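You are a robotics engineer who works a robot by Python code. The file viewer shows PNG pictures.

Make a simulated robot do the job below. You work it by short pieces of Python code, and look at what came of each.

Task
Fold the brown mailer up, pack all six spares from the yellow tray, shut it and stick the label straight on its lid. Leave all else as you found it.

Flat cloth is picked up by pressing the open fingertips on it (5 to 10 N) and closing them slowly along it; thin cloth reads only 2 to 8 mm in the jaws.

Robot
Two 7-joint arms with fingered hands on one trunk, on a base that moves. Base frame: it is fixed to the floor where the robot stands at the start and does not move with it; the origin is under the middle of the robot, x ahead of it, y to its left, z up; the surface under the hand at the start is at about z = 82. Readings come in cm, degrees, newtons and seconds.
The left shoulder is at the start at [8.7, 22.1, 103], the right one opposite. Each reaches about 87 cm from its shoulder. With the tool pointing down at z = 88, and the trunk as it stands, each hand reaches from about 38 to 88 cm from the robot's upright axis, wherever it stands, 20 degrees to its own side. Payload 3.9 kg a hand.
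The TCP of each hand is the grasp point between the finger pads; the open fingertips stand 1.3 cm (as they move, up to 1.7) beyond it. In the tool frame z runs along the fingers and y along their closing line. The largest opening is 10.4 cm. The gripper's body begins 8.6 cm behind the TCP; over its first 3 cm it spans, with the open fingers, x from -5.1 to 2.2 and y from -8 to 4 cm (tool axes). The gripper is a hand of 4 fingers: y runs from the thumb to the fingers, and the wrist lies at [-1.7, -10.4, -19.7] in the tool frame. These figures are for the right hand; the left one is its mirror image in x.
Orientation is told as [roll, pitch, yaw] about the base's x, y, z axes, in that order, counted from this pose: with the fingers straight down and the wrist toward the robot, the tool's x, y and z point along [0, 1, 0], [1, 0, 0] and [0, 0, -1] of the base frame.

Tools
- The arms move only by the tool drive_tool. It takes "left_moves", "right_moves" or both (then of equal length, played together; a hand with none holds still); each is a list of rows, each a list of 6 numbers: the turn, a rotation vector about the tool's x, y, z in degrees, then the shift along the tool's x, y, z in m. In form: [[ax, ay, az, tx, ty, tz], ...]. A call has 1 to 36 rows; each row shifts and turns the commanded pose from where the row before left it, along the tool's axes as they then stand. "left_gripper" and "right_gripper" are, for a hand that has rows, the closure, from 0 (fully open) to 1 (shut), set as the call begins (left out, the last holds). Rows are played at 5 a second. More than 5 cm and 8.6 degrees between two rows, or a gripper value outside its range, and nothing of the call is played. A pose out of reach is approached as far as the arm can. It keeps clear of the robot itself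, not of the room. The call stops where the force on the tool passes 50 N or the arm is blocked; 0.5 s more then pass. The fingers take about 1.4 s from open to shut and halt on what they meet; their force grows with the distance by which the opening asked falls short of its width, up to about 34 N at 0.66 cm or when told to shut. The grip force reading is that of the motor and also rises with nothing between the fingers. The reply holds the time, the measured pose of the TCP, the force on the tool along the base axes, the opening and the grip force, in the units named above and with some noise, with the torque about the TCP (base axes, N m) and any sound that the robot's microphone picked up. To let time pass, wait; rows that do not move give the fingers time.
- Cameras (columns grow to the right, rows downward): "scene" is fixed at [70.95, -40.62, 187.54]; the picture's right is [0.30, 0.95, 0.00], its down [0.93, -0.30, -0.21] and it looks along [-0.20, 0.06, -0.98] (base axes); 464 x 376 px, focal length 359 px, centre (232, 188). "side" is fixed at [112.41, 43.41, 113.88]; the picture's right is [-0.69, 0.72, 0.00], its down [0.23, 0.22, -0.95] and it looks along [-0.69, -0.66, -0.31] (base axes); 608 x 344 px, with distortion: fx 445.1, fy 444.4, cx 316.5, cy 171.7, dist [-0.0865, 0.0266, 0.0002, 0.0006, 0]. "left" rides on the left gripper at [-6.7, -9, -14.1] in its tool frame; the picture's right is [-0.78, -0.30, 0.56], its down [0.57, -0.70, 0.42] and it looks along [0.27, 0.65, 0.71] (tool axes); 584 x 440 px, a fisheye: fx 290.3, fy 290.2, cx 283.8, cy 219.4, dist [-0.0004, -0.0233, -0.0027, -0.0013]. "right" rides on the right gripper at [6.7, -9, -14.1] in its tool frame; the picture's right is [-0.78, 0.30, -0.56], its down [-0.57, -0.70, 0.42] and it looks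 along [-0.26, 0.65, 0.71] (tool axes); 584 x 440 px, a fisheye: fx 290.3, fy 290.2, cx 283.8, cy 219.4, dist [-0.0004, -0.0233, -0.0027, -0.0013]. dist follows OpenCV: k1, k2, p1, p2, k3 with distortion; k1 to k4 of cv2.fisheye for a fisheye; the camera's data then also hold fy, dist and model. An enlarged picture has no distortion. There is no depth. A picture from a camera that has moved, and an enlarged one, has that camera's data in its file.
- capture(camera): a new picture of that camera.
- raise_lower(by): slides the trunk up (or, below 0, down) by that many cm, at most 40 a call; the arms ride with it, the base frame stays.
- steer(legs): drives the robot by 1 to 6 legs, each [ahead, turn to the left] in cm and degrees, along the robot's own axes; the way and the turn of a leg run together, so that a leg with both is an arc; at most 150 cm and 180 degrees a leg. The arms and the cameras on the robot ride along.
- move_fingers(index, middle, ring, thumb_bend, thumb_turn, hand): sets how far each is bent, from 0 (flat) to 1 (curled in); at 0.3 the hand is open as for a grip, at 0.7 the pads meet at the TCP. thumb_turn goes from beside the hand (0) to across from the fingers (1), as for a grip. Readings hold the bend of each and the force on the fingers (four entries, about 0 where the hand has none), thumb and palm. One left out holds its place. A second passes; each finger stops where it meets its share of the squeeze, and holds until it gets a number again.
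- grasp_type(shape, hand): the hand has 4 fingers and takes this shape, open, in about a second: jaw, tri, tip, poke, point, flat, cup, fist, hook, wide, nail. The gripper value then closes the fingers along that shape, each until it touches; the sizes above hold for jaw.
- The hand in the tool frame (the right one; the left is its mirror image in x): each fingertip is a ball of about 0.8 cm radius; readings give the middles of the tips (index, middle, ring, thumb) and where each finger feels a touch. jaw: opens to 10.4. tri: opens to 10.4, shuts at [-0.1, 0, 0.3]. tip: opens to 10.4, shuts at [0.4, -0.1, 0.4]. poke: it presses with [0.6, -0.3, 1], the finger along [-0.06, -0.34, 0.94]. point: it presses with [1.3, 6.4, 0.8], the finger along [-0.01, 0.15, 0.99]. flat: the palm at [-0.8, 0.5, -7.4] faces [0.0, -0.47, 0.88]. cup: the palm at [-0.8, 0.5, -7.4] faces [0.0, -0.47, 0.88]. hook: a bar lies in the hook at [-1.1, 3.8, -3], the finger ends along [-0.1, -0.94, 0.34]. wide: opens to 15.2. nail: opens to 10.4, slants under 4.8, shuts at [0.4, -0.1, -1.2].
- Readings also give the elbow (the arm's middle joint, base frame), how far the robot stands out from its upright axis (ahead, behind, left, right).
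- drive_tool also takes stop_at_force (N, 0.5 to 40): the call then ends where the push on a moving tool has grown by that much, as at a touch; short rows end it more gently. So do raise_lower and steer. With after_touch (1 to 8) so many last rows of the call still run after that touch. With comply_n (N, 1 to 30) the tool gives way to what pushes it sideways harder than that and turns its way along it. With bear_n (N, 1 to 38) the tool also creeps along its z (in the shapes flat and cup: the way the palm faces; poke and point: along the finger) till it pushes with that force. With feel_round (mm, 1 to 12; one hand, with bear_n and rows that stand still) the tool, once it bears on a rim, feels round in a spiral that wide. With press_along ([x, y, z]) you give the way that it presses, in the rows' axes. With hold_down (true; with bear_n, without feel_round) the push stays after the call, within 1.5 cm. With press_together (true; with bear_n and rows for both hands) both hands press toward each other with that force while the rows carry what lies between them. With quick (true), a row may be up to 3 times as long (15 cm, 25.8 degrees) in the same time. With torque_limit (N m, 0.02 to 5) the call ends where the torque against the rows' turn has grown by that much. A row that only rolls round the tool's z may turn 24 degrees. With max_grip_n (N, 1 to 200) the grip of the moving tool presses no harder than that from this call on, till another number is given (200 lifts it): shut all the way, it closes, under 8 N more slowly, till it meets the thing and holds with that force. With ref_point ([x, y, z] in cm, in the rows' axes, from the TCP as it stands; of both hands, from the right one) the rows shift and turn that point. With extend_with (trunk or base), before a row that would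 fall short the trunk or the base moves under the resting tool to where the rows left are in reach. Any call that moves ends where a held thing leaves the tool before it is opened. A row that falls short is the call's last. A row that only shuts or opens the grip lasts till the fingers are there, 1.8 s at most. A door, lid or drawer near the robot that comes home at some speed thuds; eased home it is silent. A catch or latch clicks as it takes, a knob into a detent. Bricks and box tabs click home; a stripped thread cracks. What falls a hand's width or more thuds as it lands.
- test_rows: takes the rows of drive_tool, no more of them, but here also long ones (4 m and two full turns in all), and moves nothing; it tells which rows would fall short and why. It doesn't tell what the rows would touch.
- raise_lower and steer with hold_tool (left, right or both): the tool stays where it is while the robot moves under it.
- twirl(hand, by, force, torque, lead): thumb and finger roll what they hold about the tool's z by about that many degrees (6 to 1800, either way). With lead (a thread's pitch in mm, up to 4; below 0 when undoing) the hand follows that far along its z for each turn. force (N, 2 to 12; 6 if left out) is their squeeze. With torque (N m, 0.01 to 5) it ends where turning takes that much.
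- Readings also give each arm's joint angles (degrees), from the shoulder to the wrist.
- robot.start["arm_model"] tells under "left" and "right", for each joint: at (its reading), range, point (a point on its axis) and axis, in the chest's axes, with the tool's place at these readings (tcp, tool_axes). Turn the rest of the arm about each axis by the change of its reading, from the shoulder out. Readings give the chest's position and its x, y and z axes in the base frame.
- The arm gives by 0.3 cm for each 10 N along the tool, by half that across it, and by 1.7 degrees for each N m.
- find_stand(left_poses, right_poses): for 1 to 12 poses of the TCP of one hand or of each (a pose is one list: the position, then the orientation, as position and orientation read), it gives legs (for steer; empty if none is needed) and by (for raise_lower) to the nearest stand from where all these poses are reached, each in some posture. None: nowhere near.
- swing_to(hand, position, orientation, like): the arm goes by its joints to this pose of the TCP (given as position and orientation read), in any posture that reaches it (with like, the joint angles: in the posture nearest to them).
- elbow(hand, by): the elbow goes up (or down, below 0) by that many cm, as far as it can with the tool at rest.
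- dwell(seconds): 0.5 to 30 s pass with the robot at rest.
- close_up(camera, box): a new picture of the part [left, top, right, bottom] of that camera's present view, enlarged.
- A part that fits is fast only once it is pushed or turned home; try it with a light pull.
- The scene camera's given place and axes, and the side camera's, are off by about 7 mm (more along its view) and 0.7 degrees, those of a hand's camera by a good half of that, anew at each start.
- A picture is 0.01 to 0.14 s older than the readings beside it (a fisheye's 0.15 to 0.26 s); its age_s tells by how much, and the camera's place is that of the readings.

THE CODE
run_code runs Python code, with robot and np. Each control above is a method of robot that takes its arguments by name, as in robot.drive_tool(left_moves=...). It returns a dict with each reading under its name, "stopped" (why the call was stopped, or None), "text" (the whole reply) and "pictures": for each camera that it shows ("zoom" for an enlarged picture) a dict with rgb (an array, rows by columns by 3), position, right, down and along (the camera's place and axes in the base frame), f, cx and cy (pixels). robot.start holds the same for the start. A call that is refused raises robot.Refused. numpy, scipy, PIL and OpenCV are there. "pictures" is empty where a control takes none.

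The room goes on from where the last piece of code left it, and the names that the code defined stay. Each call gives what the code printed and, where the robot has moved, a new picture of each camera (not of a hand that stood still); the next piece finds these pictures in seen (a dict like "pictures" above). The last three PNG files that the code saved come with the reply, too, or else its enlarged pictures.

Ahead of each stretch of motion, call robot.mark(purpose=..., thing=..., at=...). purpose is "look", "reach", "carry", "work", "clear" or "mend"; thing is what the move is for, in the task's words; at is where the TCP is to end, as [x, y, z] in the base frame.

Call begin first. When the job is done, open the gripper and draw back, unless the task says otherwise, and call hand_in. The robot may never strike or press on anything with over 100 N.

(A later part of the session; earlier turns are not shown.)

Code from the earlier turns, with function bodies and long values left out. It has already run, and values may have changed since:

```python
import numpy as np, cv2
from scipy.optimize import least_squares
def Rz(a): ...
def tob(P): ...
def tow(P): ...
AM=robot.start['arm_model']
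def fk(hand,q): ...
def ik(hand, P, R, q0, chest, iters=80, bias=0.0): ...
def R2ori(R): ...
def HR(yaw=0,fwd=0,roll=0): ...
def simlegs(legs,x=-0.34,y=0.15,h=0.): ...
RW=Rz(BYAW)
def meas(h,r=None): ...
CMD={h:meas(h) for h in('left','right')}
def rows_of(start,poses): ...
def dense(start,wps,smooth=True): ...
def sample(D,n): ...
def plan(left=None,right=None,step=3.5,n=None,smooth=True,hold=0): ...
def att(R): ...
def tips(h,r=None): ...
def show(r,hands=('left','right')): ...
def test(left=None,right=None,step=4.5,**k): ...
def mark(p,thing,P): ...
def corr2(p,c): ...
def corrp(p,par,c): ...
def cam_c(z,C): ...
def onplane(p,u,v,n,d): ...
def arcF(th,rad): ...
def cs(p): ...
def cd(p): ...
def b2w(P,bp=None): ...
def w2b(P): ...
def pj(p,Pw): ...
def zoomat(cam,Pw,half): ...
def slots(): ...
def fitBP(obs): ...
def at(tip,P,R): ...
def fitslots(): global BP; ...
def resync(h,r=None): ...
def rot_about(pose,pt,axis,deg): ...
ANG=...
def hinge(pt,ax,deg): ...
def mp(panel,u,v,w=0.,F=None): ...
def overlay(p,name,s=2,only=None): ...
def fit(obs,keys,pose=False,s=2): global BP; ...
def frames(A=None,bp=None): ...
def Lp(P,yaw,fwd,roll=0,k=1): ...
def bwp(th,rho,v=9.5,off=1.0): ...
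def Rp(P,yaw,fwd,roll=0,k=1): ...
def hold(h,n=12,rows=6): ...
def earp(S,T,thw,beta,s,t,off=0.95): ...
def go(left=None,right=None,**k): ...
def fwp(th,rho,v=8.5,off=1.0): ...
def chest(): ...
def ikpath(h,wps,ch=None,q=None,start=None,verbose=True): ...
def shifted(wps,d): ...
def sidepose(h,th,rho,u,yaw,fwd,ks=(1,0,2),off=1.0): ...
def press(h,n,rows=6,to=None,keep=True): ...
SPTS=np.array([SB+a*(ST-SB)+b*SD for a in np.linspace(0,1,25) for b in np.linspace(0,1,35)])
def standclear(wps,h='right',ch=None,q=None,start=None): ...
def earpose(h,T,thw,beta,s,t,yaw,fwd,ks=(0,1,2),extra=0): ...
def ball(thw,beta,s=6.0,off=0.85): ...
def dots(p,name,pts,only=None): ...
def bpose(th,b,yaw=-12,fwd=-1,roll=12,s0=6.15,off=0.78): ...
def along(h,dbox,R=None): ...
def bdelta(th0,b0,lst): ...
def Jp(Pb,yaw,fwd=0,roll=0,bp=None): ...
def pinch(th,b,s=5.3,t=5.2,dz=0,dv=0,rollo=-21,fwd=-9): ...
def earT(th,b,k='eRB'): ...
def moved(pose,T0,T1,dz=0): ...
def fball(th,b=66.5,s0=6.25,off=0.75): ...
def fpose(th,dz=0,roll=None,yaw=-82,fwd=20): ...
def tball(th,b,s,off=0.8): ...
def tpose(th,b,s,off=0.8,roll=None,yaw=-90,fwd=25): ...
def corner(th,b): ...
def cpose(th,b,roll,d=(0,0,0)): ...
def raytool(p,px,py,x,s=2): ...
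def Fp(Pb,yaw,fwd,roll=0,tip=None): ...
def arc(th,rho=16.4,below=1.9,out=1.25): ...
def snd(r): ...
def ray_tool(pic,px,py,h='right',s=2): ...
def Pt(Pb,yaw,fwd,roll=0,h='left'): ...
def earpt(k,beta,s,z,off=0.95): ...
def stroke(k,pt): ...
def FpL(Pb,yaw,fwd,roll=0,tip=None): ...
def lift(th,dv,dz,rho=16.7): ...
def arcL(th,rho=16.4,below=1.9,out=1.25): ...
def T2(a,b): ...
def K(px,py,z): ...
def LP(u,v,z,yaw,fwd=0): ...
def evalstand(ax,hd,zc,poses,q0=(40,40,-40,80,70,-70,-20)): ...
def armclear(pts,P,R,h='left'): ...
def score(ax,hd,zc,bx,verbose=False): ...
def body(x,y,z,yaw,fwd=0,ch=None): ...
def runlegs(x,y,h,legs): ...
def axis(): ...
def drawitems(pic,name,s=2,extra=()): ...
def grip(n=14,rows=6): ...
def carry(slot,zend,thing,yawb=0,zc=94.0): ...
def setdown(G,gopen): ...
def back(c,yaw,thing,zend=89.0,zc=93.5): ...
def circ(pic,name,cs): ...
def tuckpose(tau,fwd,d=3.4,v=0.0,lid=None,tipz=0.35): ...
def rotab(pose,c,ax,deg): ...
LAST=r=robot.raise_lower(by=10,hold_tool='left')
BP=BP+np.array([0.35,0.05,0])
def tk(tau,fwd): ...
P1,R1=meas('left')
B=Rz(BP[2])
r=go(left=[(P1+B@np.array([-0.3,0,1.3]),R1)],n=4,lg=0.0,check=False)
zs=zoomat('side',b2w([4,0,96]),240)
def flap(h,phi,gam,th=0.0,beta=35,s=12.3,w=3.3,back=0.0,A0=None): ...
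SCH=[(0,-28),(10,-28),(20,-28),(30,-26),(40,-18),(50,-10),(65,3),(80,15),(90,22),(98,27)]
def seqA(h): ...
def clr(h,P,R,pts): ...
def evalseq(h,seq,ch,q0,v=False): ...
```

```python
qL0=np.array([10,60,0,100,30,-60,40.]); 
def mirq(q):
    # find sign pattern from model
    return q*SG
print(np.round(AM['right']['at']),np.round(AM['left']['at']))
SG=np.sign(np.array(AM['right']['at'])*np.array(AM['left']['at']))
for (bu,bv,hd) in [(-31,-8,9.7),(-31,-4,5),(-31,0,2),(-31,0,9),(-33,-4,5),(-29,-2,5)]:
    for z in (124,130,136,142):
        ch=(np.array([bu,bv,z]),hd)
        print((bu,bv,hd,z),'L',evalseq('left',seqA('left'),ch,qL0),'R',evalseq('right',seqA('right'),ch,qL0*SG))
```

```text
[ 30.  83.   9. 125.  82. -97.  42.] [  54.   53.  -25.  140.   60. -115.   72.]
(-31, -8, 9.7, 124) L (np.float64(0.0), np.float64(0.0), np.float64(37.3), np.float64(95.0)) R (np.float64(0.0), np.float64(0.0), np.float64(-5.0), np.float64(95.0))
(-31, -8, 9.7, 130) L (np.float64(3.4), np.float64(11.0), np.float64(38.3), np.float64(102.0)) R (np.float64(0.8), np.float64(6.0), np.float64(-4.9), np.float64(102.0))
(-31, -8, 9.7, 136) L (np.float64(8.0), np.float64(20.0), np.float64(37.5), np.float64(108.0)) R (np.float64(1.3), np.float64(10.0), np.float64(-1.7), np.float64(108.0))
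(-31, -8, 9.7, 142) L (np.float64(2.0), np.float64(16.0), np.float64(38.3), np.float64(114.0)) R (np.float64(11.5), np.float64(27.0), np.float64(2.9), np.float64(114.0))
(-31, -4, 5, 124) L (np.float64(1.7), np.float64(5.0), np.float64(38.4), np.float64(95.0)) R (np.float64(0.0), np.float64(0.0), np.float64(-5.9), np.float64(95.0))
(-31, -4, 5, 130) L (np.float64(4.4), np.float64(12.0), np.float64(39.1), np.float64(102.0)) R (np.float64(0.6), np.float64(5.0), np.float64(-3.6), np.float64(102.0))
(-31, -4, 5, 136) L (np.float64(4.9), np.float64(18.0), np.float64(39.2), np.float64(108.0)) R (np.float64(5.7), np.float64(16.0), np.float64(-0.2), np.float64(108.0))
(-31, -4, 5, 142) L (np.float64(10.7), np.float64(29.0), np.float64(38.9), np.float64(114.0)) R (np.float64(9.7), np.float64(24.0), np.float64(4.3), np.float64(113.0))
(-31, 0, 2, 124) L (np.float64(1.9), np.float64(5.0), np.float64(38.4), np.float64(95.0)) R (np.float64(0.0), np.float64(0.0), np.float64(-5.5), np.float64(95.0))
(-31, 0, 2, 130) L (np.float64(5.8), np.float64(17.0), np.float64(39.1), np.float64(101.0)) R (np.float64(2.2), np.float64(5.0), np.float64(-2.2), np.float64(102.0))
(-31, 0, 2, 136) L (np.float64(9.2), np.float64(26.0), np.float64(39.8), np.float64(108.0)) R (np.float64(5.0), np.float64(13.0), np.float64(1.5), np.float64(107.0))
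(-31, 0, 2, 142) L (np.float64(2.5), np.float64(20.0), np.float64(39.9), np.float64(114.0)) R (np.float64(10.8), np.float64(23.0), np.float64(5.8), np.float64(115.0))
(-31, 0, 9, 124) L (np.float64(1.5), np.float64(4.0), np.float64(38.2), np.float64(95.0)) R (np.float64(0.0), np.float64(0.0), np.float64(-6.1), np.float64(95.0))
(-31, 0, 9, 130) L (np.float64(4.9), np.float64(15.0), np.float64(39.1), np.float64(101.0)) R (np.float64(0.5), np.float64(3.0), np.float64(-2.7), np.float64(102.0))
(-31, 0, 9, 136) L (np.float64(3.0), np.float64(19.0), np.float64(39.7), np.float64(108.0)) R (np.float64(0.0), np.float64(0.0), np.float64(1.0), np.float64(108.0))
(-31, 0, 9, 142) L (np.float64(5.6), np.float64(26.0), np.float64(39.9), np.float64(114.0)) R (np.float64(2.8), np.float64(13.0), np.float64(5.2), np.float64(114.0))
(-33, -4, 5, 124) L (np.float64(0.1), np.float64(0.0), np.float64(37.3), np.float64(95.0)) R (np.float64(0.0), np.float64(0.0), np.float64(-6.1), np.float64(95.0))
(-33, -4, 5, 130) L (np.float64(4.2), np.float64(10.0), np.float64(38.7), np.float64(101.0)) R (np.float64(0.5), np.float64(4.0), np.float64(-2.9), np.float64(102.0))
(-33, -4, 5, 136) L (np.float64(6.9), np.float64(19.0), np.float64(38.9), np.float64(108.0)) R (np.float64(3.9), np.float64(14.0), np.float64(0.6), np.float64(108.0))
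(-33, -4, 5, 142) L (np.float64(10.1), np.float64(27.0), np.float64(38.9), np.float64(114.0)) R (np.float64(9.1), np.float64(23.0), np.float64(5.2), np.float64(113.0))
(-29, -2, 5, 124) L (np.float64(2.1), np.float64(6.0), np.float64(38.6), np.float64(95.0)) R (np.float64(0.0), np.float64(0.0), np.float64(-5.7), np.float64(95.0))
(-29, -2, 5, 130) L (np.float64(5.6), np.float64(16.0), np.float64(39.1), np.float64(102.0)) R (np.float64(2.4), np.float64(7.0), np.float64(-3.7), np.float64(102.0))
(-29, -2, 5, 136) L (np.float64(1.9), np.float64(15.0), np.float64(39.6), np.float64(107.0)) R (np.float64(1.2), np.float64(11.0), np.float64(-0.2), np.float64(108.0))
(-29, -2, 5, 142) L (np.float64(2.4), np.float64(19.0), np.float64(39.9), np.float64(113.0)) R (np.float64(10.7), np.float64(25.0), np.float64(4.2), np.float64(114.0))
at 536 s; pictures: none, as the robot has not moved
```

```python
def swivel(h,P,R,ch,n=40,seed=0):
    rng=np.random.default_rng(seed); rg=np.array(AM[h]['range']); out=[]
    for i in range(n):
        q=rg[:,0]+(rg[:,1]-rg[:,0])*rng.uniform(0.15,0.85,7)
        q,e,er,pts=ik(h,P,R,q,ch,iters=120)
        if e<0.1 and er<0.5: out.append((q,pts))
    return out
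ch=(np.array([-31,0,128]),3)
print('right'); evalseq('right',seqA('right'),ch,qL0,v=True)
print('left'); evalseq('left',seqA('left'),ch,qL0,v=True)
S=seqA('right')
for i in (2,6,11,14,16):
    print(i)
    for q,pts in sorted(swivel('right',*S[i],ch,24),key=lambda a:a[1][3][2])[::2]: print('   ',q.round(0),pts[3].round(0),round(clr('right',*S[i],pts),1))
```

```text
right
[ 26.  36. -15.  98.  38. -45.  45.] 0.0 0 elb [ -7. -36. 108.] clr -3.5
[ 24.  33. -18.  98.  33. -43.  46.] 0.0 0 elb [ -7. -35. 107.] clr -2.7
[ 22.  30. -19.  96.  29. -40.  47.] 0.0 0 elb [ -8. -34. 106.] clr -1.7
[ 19.  22. -18.  99.   9. -45.  58.] 0.0 0 elb [-10. -30. 103.] clr 1.6
[ 17.  14. -17.  99.  -9. -50.  67.] 0.0 0 elb [-11. -27. 102.] clr 5.3
[ 17.   8. -18.  98. -22. -56.  74.] 0.0 0 elb [-11. -24. 101.] clr 8.2
[ 20.   4. -17.  97. -23. -66.  76.] 0.0 0 elb [-10. -22. 102.] clr 9.7
[ 23.   1. -15.  96. -23. -74.  79.] 0.0 0 elb [ -9. -20. 102.] clr 11.4
[ 27.  -3. -11.  93. -23. -84.  84.] 0.0 0 elb [ -7. -17. 103.] clr 13.5
[ 30.  -8.  -7.  91. -23. -90.  92.] 0.0 0 elb [ -7. -15. 104.] clr 14.9
[ 31. -10.  -5.  90. -24. -92.  98.] 0.0 0 elb [ -7. -14. 105.] clr 15.8
[ 31. -12.  -4.  89. -26. -92. 104.] 0.0 0 elb [ -7. -13. 105.] clr 16.5
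[ 19. -13.  -9.  99. -29. -82. 105.] 0.0 0 elb [-12. -13. 102.] clr 17.5
[  7. -13. -14. 106. -33. -68. 109.] 0.0 0 elb [-17. -14. 100.] clr 18.7
[ -4. -11. -18. 108. -38. -52. 117.] 0.0 0 elb [-22. -15. 100.] clr 18.5
[-13. -12. -18. 104. -50. -32. 129.] 0.0 0 elb [-26. -15. 100.] clr 18.9
[-18. -18.  -8.  97. -90.  -8. 167.] 0.1 1 elb [-28. -13. 101.] clr 20.0
[-30. -10. -17. 107. -85. -13. 167.] 0.7 2 elb [-34. -16. 102.] clr 18.8
left
[ 17.  31. -18. 111.  11. -53.  67.] 0.0 0 elb [-14.  37. 105.] clr 59.4
[ 16.  27. -21. 108.   4. -50.  69.] 0.0 0 elb [-15.  35. 104.] clr 56.8
[ 15.  24. -23. 105.  -0. -47.  70.] 0.0 0 elb [-15.  34. 103.] clr 55.0
[ 14.  17. -23. 104. -16. -54.  78.] 0.0 0 elb [-16.  30. 101.] clr 52.9
[ 14.  11. -24. 102. -29. -61.  86.] 0.0 0 elb [-15.  27. 101.] clr 50.8
[ 15.   6. -25.  99. -38. -69.  91.] 0.0 0 elb [-15.  24. 101.] clr 47.9
[ 18.   2. -24.  98. -37. -77.  91.] 0.0 0 elb [-13.  22. 101.] clr 47.1
[ 21.  -3. -21.  96. -37. -84.  93.] 0.0 0 elb [-12.  20. 102.] clr 46.5
[ 25.  -8. -16.  93. -35. -91.  98.] 0.0 0 elb [-11.  17. 103.] clr 45.9
[ 27. -13. -12.  91. -35. -96. 106.] 0.0 0 elb [-10.  15. 104.] clr 45.0
[ 28. -15. -10.  90. -35. -97. 112.] 0.0 0 elb [-10.  14. 105.] clr 44.2
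[ 29. -17.  -9.  89. -36. -97. 118.] 0.0 0 elb [-10.  13. 105.] clr 43.5
[ 16. -17. -17.  98. -42. -87. 122.] 0.0 0 elb [-15.  13. 102.] clr 42.5
[  5. -14. -25. 102. -48. -76. 130.] 0.0 0 elb [-20.  15. 101.] clr 41.5
[ -4.  -9. -30. 103. -57. -65. 143.] 0.0 0 elb [-24.  17. 100.] clr 39.9
[ -9.  -3. -33. 100. -69. -56. 161.] 0.0 0 elb [-27.  19.  99.] clr 39.1
[-19. -13. -26. 100. -82. -38. 161.] 1.0 8 elb [-31.  15. 101.] clr 40.4
[-31. -13. -33. 108. -87. -38. 161.] 1.2 9 elb [-36.  13. 103.] clr 38.4
2
    [ 23.   1.   4.  95.  23. -55.  18.] [ -9. -21. 102.] 10.4
    [ 23.  -2.   7.  95.  22. -56.  15.] [ -8. -20. 103.] 11.4
    [  25.   -2.   24.   84. -146.   56.  171.] [ -8. -20. 103.] 11.1
    [ 27. -12.  17.  95.  17. -60.   5.] [ -8. -15. 104.] 14.7
    [  23.   24.   -0.   82. -131.   43. -168.] [ -8. -32. 105.] -0.3
    [ 31. -17.  24.  94.  14. -62.  -1.] [ -7. -12. 105.] 16.5
    [  33.   51.  -30.   82. -119.   26. -144.] [ -5. -41. 114.] -0.2
    [  48.   62.  -54.   82. -119.   16. -124.] [ -3. -43. 121.] 6.4
    [ 66.  67. -93.  86. -36. -11. 171.] [ -1. -42. 127.] 12.0
    [  76.   67. -104.   84.  -51.  -12. -167.] [  0. -41. 130.] 14.3
    [111. -11. 145.  86. -27. -61. -71.] [  4.  -6. 134.] 25.0
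    [ 102.   57. -127.   95.  162.   24.    1.] [  3. -35. 139.] 20.4
6
    [  18.   -8.    9.  104.  164.   63. -136.] [-11. -17. 102.] 14.7
    [  19.  -13.   13.  105.  162.   61. -141.] [-12. -15. 102.] 16.6
    [ 20. -18.  -0.  95. -34. -58.  57.] [-12. -12. 103.] 18.8
    [ 21. -22.   4.  95. -36. -57.  53.] [-12. -10. 104.] 19.9
    [ 21. -23.   4.  95. -37. -56.  53.] [-12. -10. 104.] 20.0
    [ 44.  52. -61. 104.   5. -69. 124.] [ -2. -39. 116.] 1.7
    [  48.   54.  -48.  100. -162.   68.  -72.] [ -1. -40. 119.] 4.3
    [  98.   57. -126.  107.   19.  -55.  167.] [  4. -35. 137.] 20.6
11
    [ 30.  -3.   5.  97. 164.  96. -88.] [ -6. -18. 104.] 12.4
    [  31.  -20.   18.  100.  148.   90. -101.] [ -8. -11. 105.] 18.4
    [ 32. -19.   2.  88. -32. -90.  99.] [ -7. -10. 106.] 18.7
    [ 33. -21.   5.  88. -35. -88.  97.] [ -8.  -9. 106.] 19.4
    [  39.   28.  -19.   91. -164.   95.  -61.] [ -1. -31. 110.] 0.3
    [  40.   30.  -21.   91. -161.   95.  -59.] [ -1. -32. 111.] 0.0
    [  69.   53.  -66.   87. -127.   76.  -35.] [  4. -36. 126.] 12.4
    [ 121.   39. -143.  106.   72.  -36. -169.] [  4. -25. 145.] 27.0
    [ 122.   35. -146.   84.  -74.   32.  -25.] [  4. -23. 145.] 27.5
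14
    [ -5.  -8.  -2. 118. 164.  54. -84.] [-22. -18.  99.] 17.2
    [  2.  12. -29. 109. -31. -61. 138.] [-19. -26. 100.] 8.9
    [ -6. -21. -14. 107. -40. -47. 107.] [-23. -11. 101.] 20.5
    [ 16.  39. -48. 112. -20. -69. 164.] [-12. -37. 106.] -0.1
    [  42.   58.  -77.  115.   -9.  -73. -169.] [ -4. -42. 117.] 2.1
    [  82.   58. -101.  114. -163.   71.   21.] [  3. -37. 131.] 14.1
    [  99.   49. -120.  112. -157.   67.   36.] [  5. -32. 137.] 18.6
16
    [-13.   8. -14. 115. 140.  29. -41.] [-27. -25.  99.] 13.4
    [-18. -15.  -9.  96. -90. -10. 169.] [-28. -14. 100.] 19.5
    [ -19.  -19.    2.  104. -164.    6. -119.] [-29. -13. 101.] 20.1
    [ -19.  -21.   -2.   97. -116.   -1. -170.] [-28. -11. 101.] 20.6
    [ -19.  -21.   -1.   97. -117.   -1. -169.] [-28. -11. 101.] 20.6
    [ -19.  -22.   -0.   98. -126.    1. -160.] [-29. -11. 101.] 20.6
    [  24.   50.  -72.  101.  -47.  -68. -152.] [-10. -41. 110.] -1.8
    [  31.   52.  -81.  102.  -44.  -72. -147.] [ -7. -41. 112.] -2.7
at 536 s; pictures: none, as the robot has not moved
```

```python
qlow=np.array([23,12,-5,95,25,-50,30.])
def evalseq2(h,seq,ch,q0):
    q=np.array(q0,float); out=[]; rg=np.array(AM[h]['range'])
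    for P,R in seq:
        q,e,er,pts=ik(h,P,R,q,ch,iters=200); out.append((e,er,clr(h,P,R,pts),pts[3][2],np.minimum(q-rg[:,0],rg[:,1]-q).min()))
    o=np.array(out); return [float(x) for x in (o[:,0].max().round(1),o[:,1].max().round(0),o[:,2].min().round(1),o[:,3].min().round(0),o[:,4].min().round(0))]
for (bu,bv,hd) in [(-33,-9,9.7),(-37,-10,9.7),(-41,-10,9.7),(-35,-4,5),(-39,-4,5),(-37,0,0)]:
    for z in (118,122,126):
        ch=(np.array([bu,bv,z]),hd)
        print((bu,bv,hd,z),'L',evalseq2('left',seqA('left')[:-1],ch,qL0),'R',evalseq2('right',seqA('right')[:-1],ch,qlow))
```

```text
(-33, -9, 9.7, 118) L [0.0, 0.0, 39.1, 89.0, 7.0] R [0.0, 0.0, -0.5, 90.0, 1.0]
(-33, -9, 9.7, 122) L [0.0, 0.0, 39.1, 93.0, 5.0] R [0.0, 0.0, -0.3, 94.0, 1.0]
(-33, -9, 9.7, 126) L [0.1, 1.0, 38.7, 97.0, 2.0] R [0.3, 3.0, -1.1, 98.0, 1.0]
(-37, -10, 9.7, 118) L [0.0, 0.0, 39.1, 89.0, 11.0] R [0.0, 0.0, -0.2, 90.0, 3.0]
(-37, -10, 9.7, 122) L [0.0, 0.0, 39.1, 93.0, 6.0] R [0.0, 0.0, -0.9, 94.0, 1.0]
(-37, -10, 9.7, 126) L [0.0, 0.0, 38.4, 98.0, 0.0] R [0.3, 2.0, -1.4, 98.0, 2.0]
(-41, -10, 9.7, 118) L [0.0, 0.0, 39.1, 90.0, 10.0] R [0.0, 0.0, -0.5, 91.0, 5.0]
(-41, -10, 9.7, 122) L [0.0, 0.0, 39.1, 94.0, 4.0] R [0.0, 0.0, -0.8, 95.0, 1.0]
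(-41, -10, 9.7, 126) L [0.1, 1.0, 38.7, 98.0, 0.0] R [0.3, 3.0, -0.2, 99.0, 2.0]
(-35, -4, 5, 118) L [0.0, 0.0, 39.1, 89.0, 6.0] R [0.0, 0.0, 2.3, 91.0, 4.0]
(-35, -4, 5, 122) L [0.0, 0.0, 39.1, 93.0, 1.0] R [0.0, 0.0, 1.2, 95.0, 1.0]
(-35, -4, 5, 126) L [1.6, 5.0, 39.1, 97.0, 6.0] R [0.0, 0.0, 1.0, 99.0, 1.0]
(-39, -4, 5, 118) L [0.0, 0.0, 39.1, 90.0, 6.0] R [0.0, 0.0, 1.7, 91.0, 5.0]
(-39, -4, 5, 122) L [0.0, 0.0, 39.1, 93.0, 1.0] R [0.0, 0.0, 1.5, 95.0, 1.0]
(-39, -4, 5, 126) L [0.4, 3.0, 39.1, 98.0, 6.0] R [0.0, 0.0, 1.9, 99.0, 0.0]
(-37, 0, 0, 118) L [0.0, 0.0, 39.1, 90.0, 3.0] R [0.0, 0.0, 3.1, 91.0, 4.0]
(-37, 0, 0, 122) L [0.0, 0.0, 39.1, 93.0, 2.0] R [0.0, 0.0, 3.0, 95.0, 1.0]
(-37, 0, 0, 126) L [1.9, 5.0, 39.1, 97.0, 2.0] R [0.0, 0.0, 3.4, 99.0, 0.0]
at 536 s; pictures: none, as the robot has not moved
```

```python
a0=axis(); print(a0)
def f(x): return runlegs(*a0,[[-4,x[0]],[x[1],0],[-2,x[2]]])-[-37,-1,1]
so=least_squares(f,[-69,-25,91]); legs=[[-4,round(so.x[0],1)],[round(so.x[1],1),0],[-2,round(so.x[2],1)]]; print(legs,so.fun)
P1,R1=CMD['left']
mark('clear','tuck of the mailer lid',P1+B@np.array([-8,-2,4]))
r=go(left=[(P1+B@np.array([-4,0,1]),R1),(P1+B@np.array([-8,-2,4]),HR(5,70,0))],step=3.5)
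print(r['trunk travel left (down, up)'])
```

```text
[-37.63 -29.65 -21.1 ]
[[-4, np.float64(-77.5)], [np.float64(-24.4), 0], [-2, np.float64(99.6)]] [-0. -0.  0.]
t 537.4 stopped None {}
left [ 24.65  -2.46 111.18] [ 5.  70.   0.1] cmd-meas [ 0.01 -0.04  0.08] F [-0.2  0.2  0.1] open 10.06 ff [0.0, 0.0, 0.0, 0.0, 0.0, 0.0] elb [-30. -11. 100.] q [-18.  -8.  19. 127.  -4.  -2.   3.]
  > left joints allow a turn about the tool's z of: [100.0, 0.0]
[-73.4, 20.6]
at 537 s; pictures: scene, left, side
```

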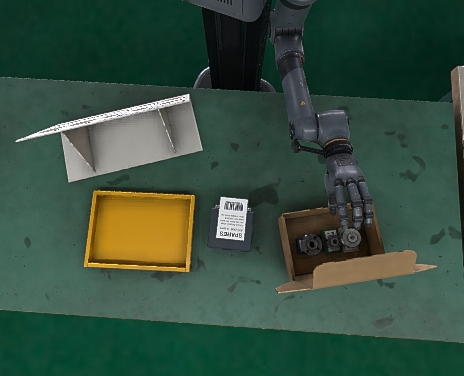

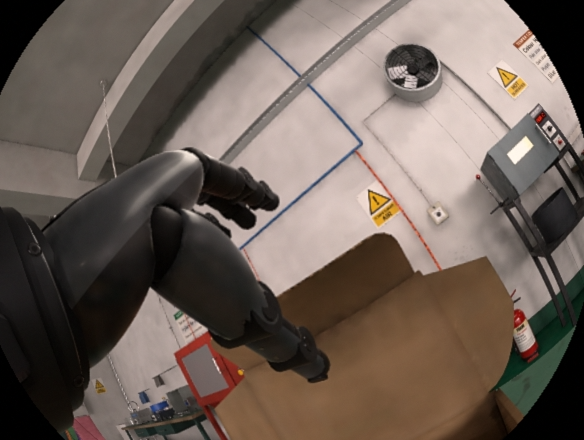

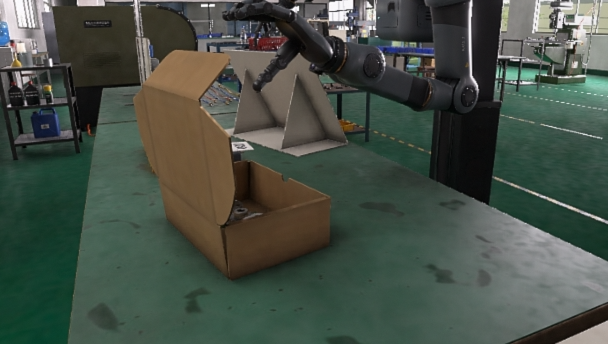

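```python
mark('reach','dust flaps of the mailer lid',flap('left',0,-28)[0])
LAST=r=robot.raise_lower(by=13); print(r['stopped'],tob(r['left_elbow']),tob(r['right_elbow']))
LAST=r=robot.steer(legs=[[float(a),float(b)] for a,b in legs]); print(r['stopped'],axis(),chest(),r['t']); snd(r)
CMD['left']=meas('left'); CMD['right']=meas('right'); show(r,['left','right'])
```

```text
None [-29.99 -11.49 112.62] [-55.78 -73.45 151.31]
None [-36.71  -0.83  -0.3 ] (array([-36.98,  -0.8 , 140.99]), np.float64(-0.3033918322957092)) 548.9
[]
t 548.9 stopped None {}
left [ 11.92  46.49 124.35] [26.1 70.2  0.1] cmd-meas [0. 0. 0.] F [-0.3 -0.8  0.3] open 10.06 ff [0.0, 0.0, 0.0, 0.0, 0.0, 0.0] elb [-36.  18. 112.] q [-18.  -7.  19. 126.  -6.  -1.   5.]
right [  5.15 -47.61 122.95] [-24.6  -3.8   0.2] cmd-meas [0. 0. 0.] F [-0.7 -0.1  0. ] open 0.0 ff [0.1, 0.1, 0.0, 0.1, 0.1, 0.0] elb [-38. -48. 151.] q [  84.  133. -101.  139.   66.  -49.   59.]
at 549 s; pictures: scene, right, left, side
```

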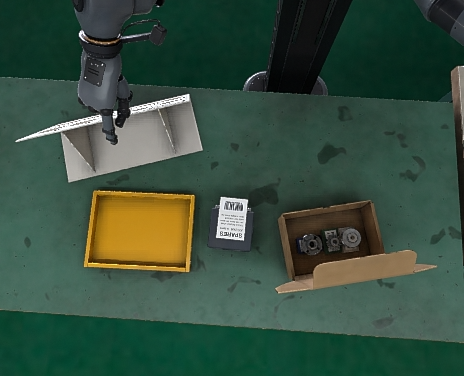

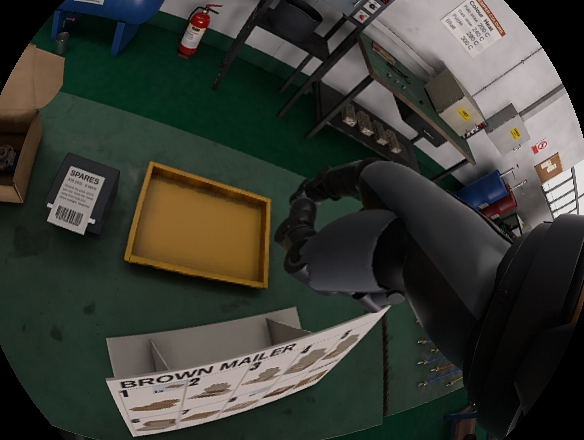

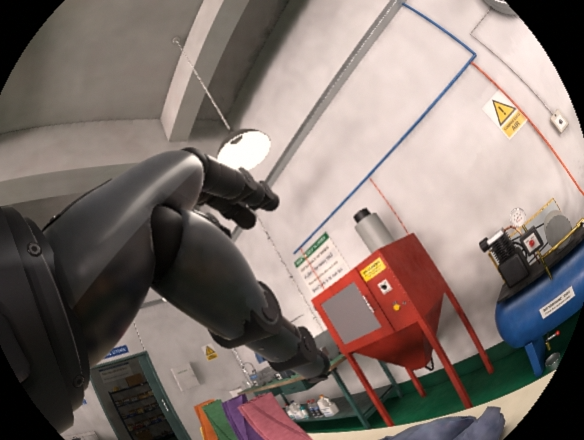

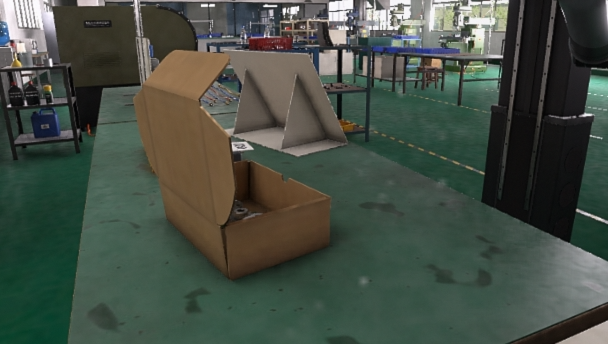

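```python
zs=zoomat('side',b2w([4,0,96]),240); overlay(zs,'a.png',only=['lid','tuck','dL','dR','bw','fw','oL'])
zc=zoomat('scene',b2w([4,0,96]),95); overlay(zc,'b.png',only=['lid','tuck','dL','dR','bw','fw','rL','rR'])
ch=chest(); DZ=19.0
for h,q0 in (('right',[23,4,0,95,25,-55,22]),('left',[15,24,-23,105,0,-47,70])):
    P,R=flap(h,0,-28); q,e,er,pts=ik(h,P+[0,0,DZ],R,np.array(q0,float),ch); print(h,q.round(0),e,pts[3].round(0))
    ch2=(ch[0]-[0,0,DZ],ch[1]); print(evalseq2(h,seqA(h)[2:-1],ch2,q))
    if h=='right':
        qR=q; qa=np.array(LAST['right_joint angles']); Rc=Rz(ch[1])
        for a in np.linspace(0,1,9):
            p,Rr,pts,axs=fk('right',qa+(qR-qa)*a); Pw=Rc@p+ch[0]; pw=pts@Rc.T+ch[0]; print(Pw.round(0),pw[3].round(0),round(clr('right',Pw,Rc@Rr,pw),1))
```

```text
right [ 40.   6.   0.  80.  25. -54.  23.] 0.00045954044519642035 [ -8. -23. 121.]
[0.0, 0.0, 7.9, 95.0, 0.0]
[  5. -48. 123.] [-38. -48. 151.] 17.3
[ 14. -44. 126.] [-30. -50. 152.] 25.7
[ 23. -37. 130.] [-23. -50. 150.] 33.1
[ 29. -27. 133.] [-16. -49. 146.] 33.4
[ 33. -19. 136.] [-10. -46. 141.] 27.5
[ 36. -14. 138.] [ -7. -41. 135.] 21.0
[ 39. -13. 137.] [ -6. -36. 130.] 15.0
[ 41. -13. 132.] [ -6. -30. 125.] 11.4
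[ 41. -12. 122.] [ -8. -23. 121.] 12.5
left [ 25.  28. -18. 100.   9. -52.  68.] 2.1545845785270184e-05 [-14.  33. 119.]
[0.0, 0.0, 39.1, 93.0, 3.0]
at 549 s; pictures: a.png, b.png
```

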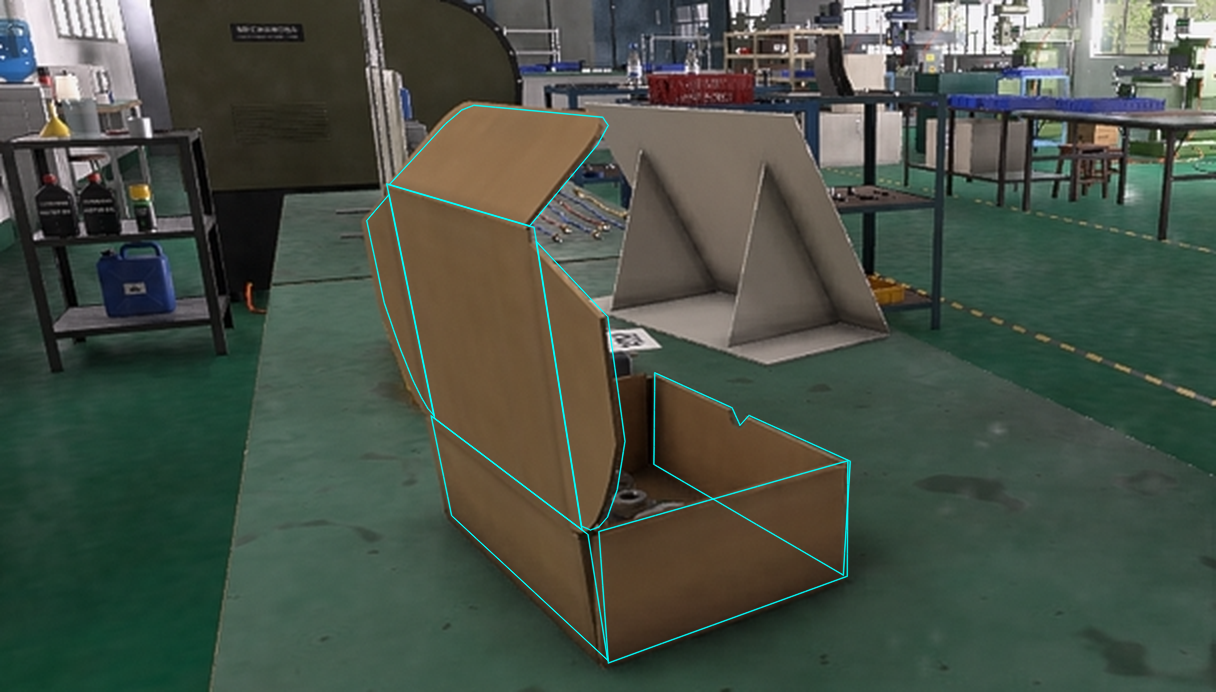

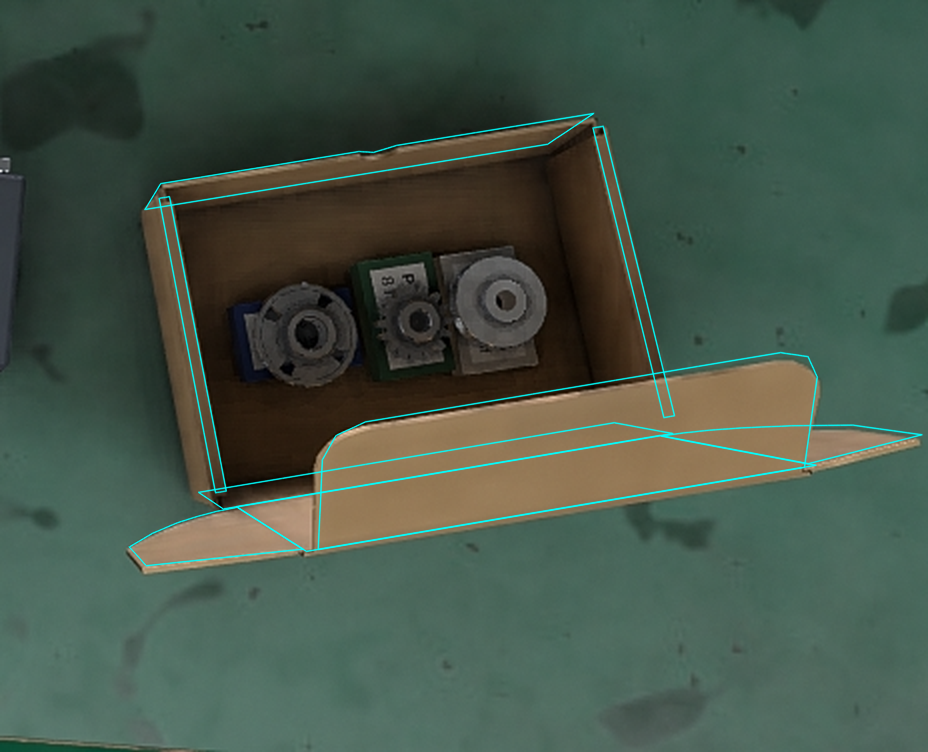

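```python
BP=np.array([28.15,1.24,9.55])
print(R2ori(RW@meas('right')[1]), R2ori(meas('right')[1]), LAST['right_orientation'])
```

```text
[  0.2   3.8 -42.9] [  0.2   3.8 -24.6] [0.2, 3.8, -42.9]
at 549 s; pictures: none, as the robot has not moved
```

```python
up=np.array([0,0,DZ])
PR,RR=flap('right',0,-28); PL,RL=flap('left',0,-28)
mark('reach','right dust flap of the mailer lid',PR)
LAST=robot.grasp_type(shape='jaw',hand='right')
LAST=r=robot.swing_to(hand='right',position=[float(x) for x in tow(PR+up)],orientation=[float(x) for x in R2ori(RW@RR)],like=[float(x) for x in qR])
CMD['right']=meas('right'); show(r,['right'])
mark('reach','left dust flap of the mailer lid',PL)
r=go(left=[(np.array([24,33,125.]),HR(18,45,-15)),(PL+up,RL)],right=[(PR+up,RR)],step=4.2,lg=0.3,rg=0.3)
```

```text
t 554.0 stopped None {}
right [ 40.79 -12.21 121.56] [ 6.7 22.9 35.1] cmd-meas [0. 0. 0.] F [-0.1  0.7  0. ] open 9.9 ff [0.0, 0.0, 0.1, 0.0, 0.0, 0.1] elb [ -8. -26. 121.] q [ 39.  12.  -7.  80.  29. -50.  30.]
t 556.4 stopped None {}
left [ 35.35  17.98 121.52] [ 12.3  22.5 -35. ] cmd-meas [0.31 0.09 0.09] F [ 0.5  0.2 -0.2] open 7.42 ff [0.1, 0.1, 0.1, 0.0, 0.0, 0.0] elb [-15.  26. 116.] q [ 24.  12.  -7.  99.   5. -55.  51.]
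right [ 40.65 -12.28 121.64] [ 6.2 22.3 35. ] cmd-meas [ 0.11  0.07 -0.03] F [-1.   0.2 -0.2] open 7.38 ff [0.0, 0.0, 0.1, 0.0, 0.0, 0.0] elb [ -8. -26. 121.] q [ 39.  12.  -7.  80.  29. -51.  30.]
  > left joints allow a turn about the tool's z of: [50.0, -160.0]
  > right joints allow a turn about the tool's z of: [110.0, -70.0]
at 556 s; pictures: scene, right, left, side
```

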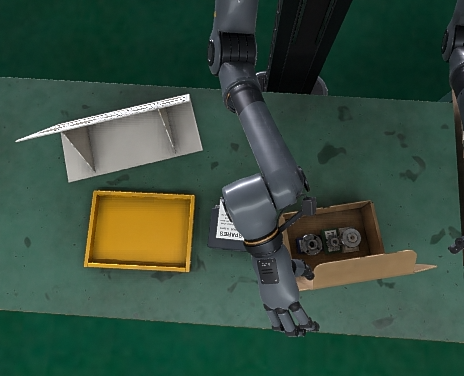

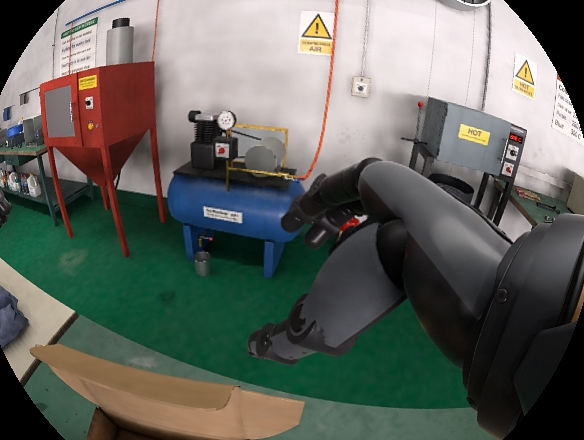

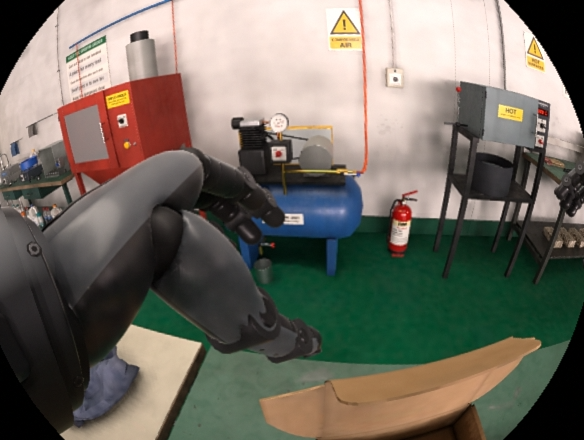

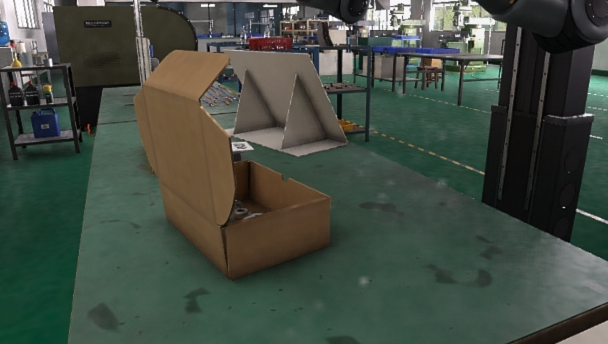

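```python
def sh(seq,d): return [(P+d,R) for P,R in seq]
SL=seqA('left')[3:]; SR=seqA('right')[3:]
rw={'left_moves':rows_of(CMD['left'],sh(SL,up)),'right_moves':rows_of(CMD['right'],sh(SR,up))}
print(robot.test_rows(**rw)['text'])
ch=chest(); ch2=(ch[0]-up,ch[1])
evalseq('right',seqA('right')[2:],ch2,LAST['right_joint angles'],v=True); evalseq('left',seqA('left')[2:],ch2,LAST['left_joint angles'],v=True)
pl=robot.capture(camera='left')['pictures']['left']; overlay(pl,'l.png',only=['lid','tuck','dL','dR'])
pr=robot.capture(camera='right')['pictures']['right']; overlay(pr,'r.png',only=['lid','tuck','dL','dR'])
```

```text
every row is in reach
left fingertips at the last pose, as now bent (base frame): [[69.6, 3.7, 116.7], [69.2, 3.5, 114.6], [68.6, 3.6, 112.4], [65.0, -3.9, 117.1]]
right fingertips at the last pose, as now bent (base frame): [[64.8, -26.6, 116.8], [64.5, -26.3, 114.6], [63.9, -26.0, 112.5], [62.7, -17.9, 117.2]]
[ 39.  12.  -7.  80.  29. -50.  30.] 0.0 0 elb [ -8. -26. 102.] clr 5.0
[ 36.   7.  -8.  83.  10. -51.  43.] 0.0 0 elb [-10. -24. 101.] clr 7.5
[ 34.   1.  -8.  84.  -8. -52.  54.] 0.0 0 elb [-11. -21. 100.] clr 10.3
[ 34.  -3.  -8.  83. -22. -57.  64.] 0.0 0 elb [-11. -19. 100.] clr 12.6
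[ 38.  -6.  -7.  81. -24. -65.  68.] 0.0 0 elb [-10. -18. 101.] clr 13.9
[ 41.  -8.  -5.  78. -26. -72.  73.] 0.0 0 elb [ -9. -16. 102.] clr 15.0
[ 47. -11.  -0.  74. -26. -81.  80.] 0.0 0 elb [ -8. -15. 104.] clr 15.8
[ 50. -13.   4.  71. -26. -87.  89.] 0.0 0 elb [ -7. -13. 105.] clr 16.6
[ 52. -14.   6.  70. -27. -89.  96.] 0.0 0 elb [ -7. -13. 106.] clr 17.2
[ 52. -16.   7.  69. -28. -90. 102.] 0.0 0 elb [ -7. -12. 106.] clr 17.7
[ 39. -20.   3.  83. -32. -81. 102.] 0.0 0 elb [-12. -11. 102.] clr 19.2
[ 26. -22.  -3.  92. -35. -70. 103.] 0.0 0 elb [-17. -11.  99.] clr 20.7
[ 14. -22.  -9.  98. -38. -55. 107.] 0.0 0 elb [-21. -12.  97.] clr 20.4
[  4. -21. -11.  98. -43. -38. 114.] 0.0 0 elb [-26. -12.  96.] clr 20.4
[ -3. -21.  -9.  93. -61. -18. 134.] 0.0 0 elb [-28. -12.  95.] clr 20.7
[-16. -20. -18. 105. -58. -20. 130.] 0.0 0 elb [-34. -12.  95.] clr 20.0
[ 25.  13.  -7.  98.   5. -55.  52.] 0.0 0 elb [-14.  26.  98.] clr 55.1
[ 24.   7.  -8.  98. -12. -58.  61.] 0.0 0 elb [-15.  23.  97.] clr 53.0
[ 24.   2. -10.  96. -27. -62.  71.] 0.0 0 elb [-15.  21.  97.] clr 49.7
[ 26.  -2. -10.  93. -37. -68.  79.] 0.0 0 elb [-14.  19.  97.] clr 46.9
[ 30.  -5.  -8.  90. -38. -76.  81.] 0.0 0 elb [-13.  17.  98.] clr 45.8
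[ 34.  -8.  -6.  87. -39. -83.  84.] 0.0 0 elb [-12.  15. 100.] clr 44.8
[ 39. -11.  -0.  84. -38. -91.  91.] 0.0 0 elb [-10.  13. 101.] clr 43.8
[ 43. -14.   4.  81. -38. -95.  99.] 0.0 0 elb [ -9.  12. 103.] clr 42.8
[ 45. -16.   6.  80. -38. -97. 107.] 0.0 0 elb [ -9.  11. 103.] clr 41.9
[ 46. -17.   8.  79. -39. -97. 113.] 0.0 0 elb [ -9.  10. 104.] clr 41.2
[ 33. -21.   1.  90. -45. -88. 115.] 0.0 0 elb [-14.  10. 100.] clr 40.6
[ 20. -22.  -7.  97. -50. -77. 120.] 0.0 0 elb [-19.  10.  98.] clr 40.1
[  8. -20. -15. 100. -56. -64. 129.] 0.0 0 elb [-24.  11.  96.] clr 39.6
[ -1. -15. -19. 100. -66. -52. 145.] 0.0 0 elb [-28.  13.  94.] clr 39.1
[ -6.  -9. -21.  95. -82. -45. 168.] 0.0 0 elb [-30.  16.  94.] clr 39.4
[-16.  -8. -29. 105. -85. -47. 168.] 0.0 0 elb [-35.  16.  94.] clr 37.3
at 556 s; pictures: scene, side, l.png, r.png
```

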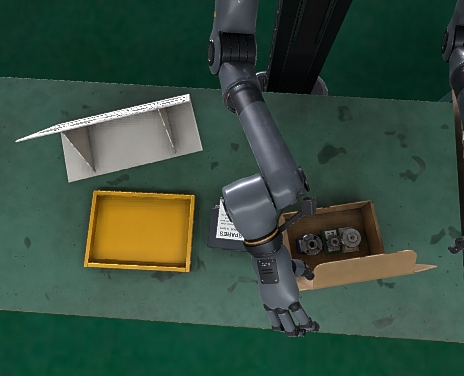

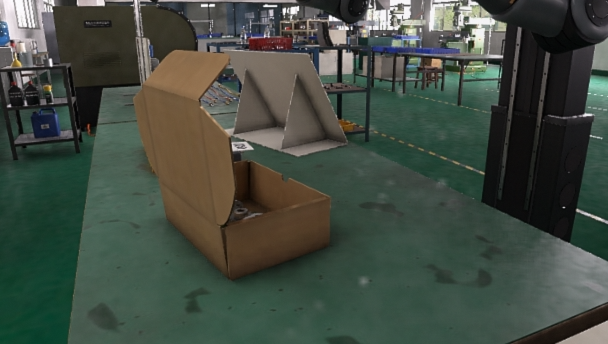

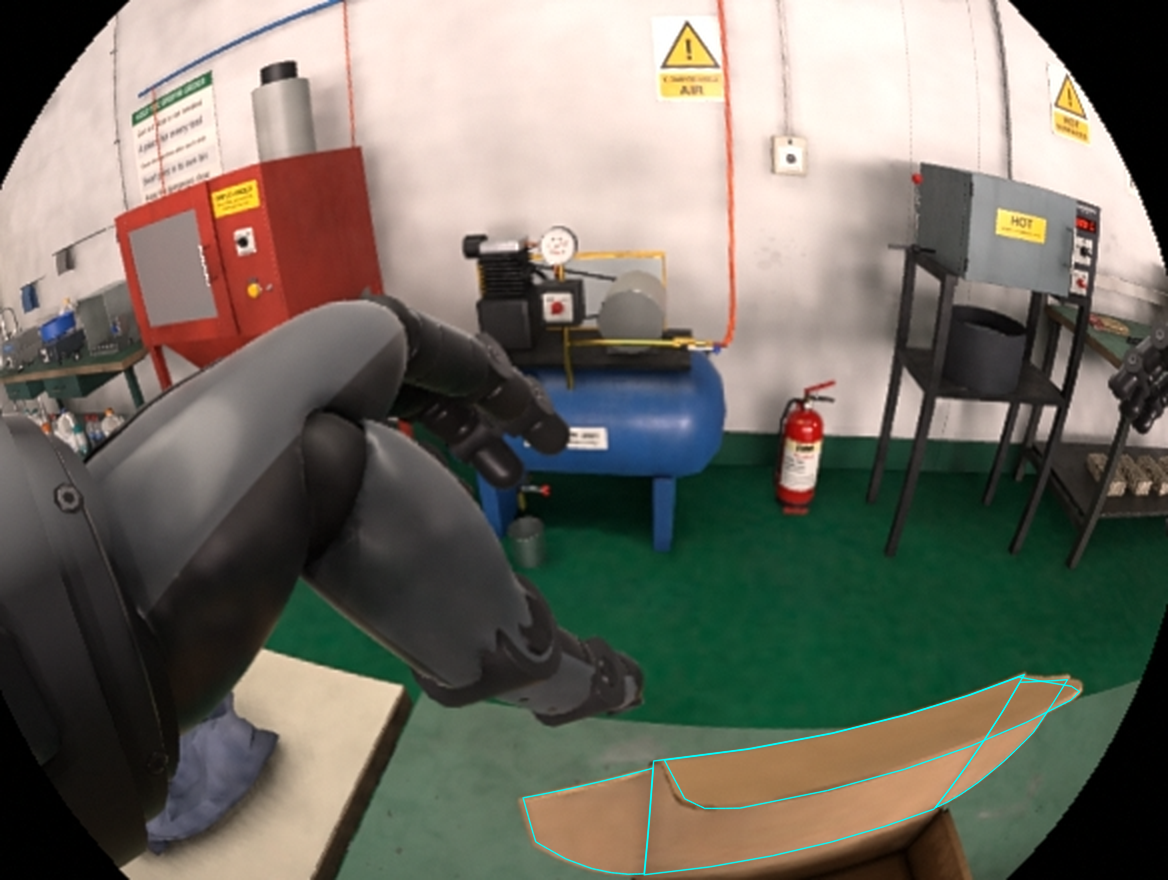

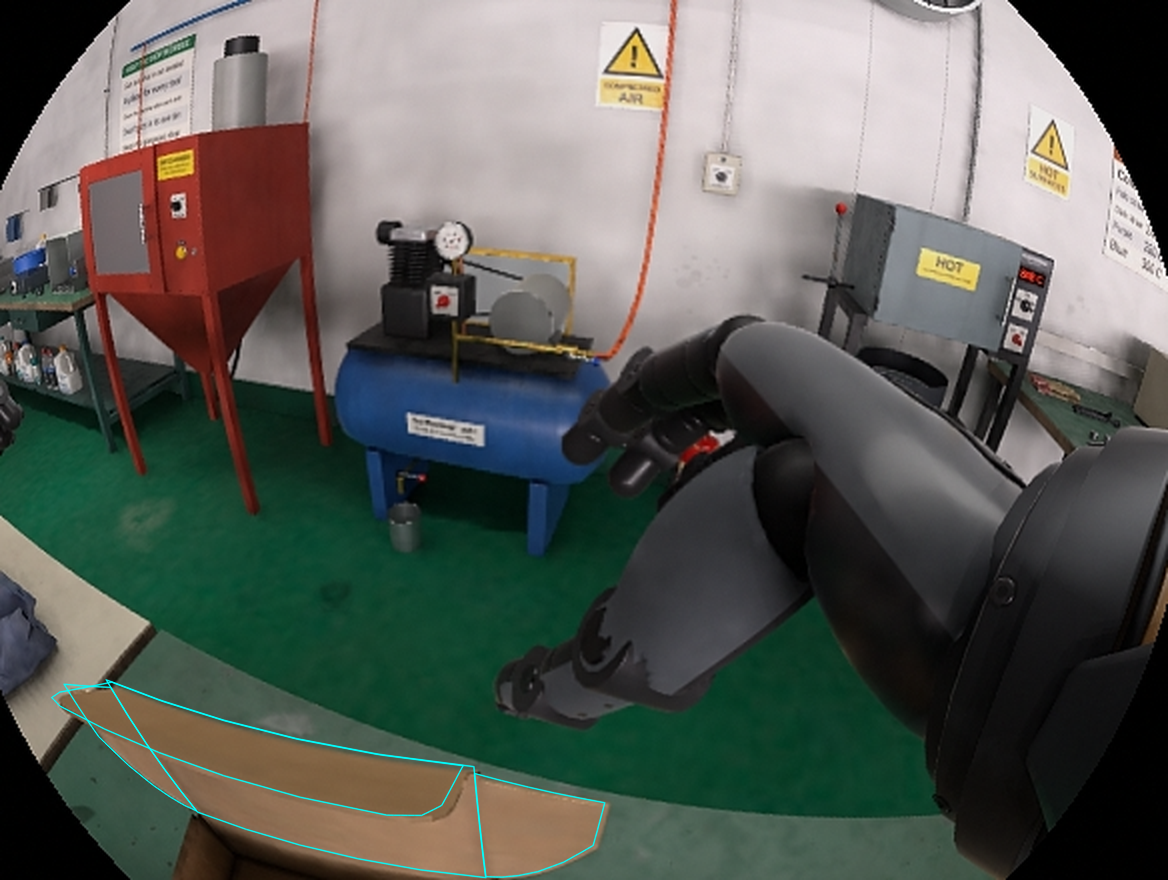

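```python
mark('reach','dust flaps of the mailer lid',PL)
LAST=r=robot.raise_lower(by=-19); CMD['left']=meas('left'); CMD['right']=meas('right'); show(r,['left','right'])
print(PL-meas('left')[0],PR-meas('right')[0])
pl=robot.capture(camera='left')['pictures']['left']; overlay(pl,'l.png',only=['lid','tuck','dL','dR'])
pr=robot.capture(camera='right')['pictures']['right']; overlay(pr,'r.png',only=['lid','tuck','dL','dR'])
```

```text
t 559.3 stopped None {}
left [ 35.28  17.8  102.54] [ 12.5  22.6 -34.8] cmd-meas [0. 0. 0.] F [ 0.2 -0.5  0.5] open 7.42 ff [0.0, 0.0, 0.0, 0.1, 0.0, 0.1] elb [-15.  27.  98.] q [ 24.  13.  -8.  99.   5. -55.  52.]
right [ 40.85 -12.31 102.72] [ 6.2 22.3 35. ] cmd-meas [0. 0. 0.] F [ 0.3 -0.1 -0.8] open 7.38 ff [0.1, 0.0, 0.0, 0.0, 0.1, 0.1] elb [ -8. -27. 102.] q [ 39.  13.  -7.  80.  29. -50.  30.]
[0.39 0.27 0.07] [-0.09  0.1  -0.11]
at 559 s; pictures: scene, right, left, side, l.png, r.png
```

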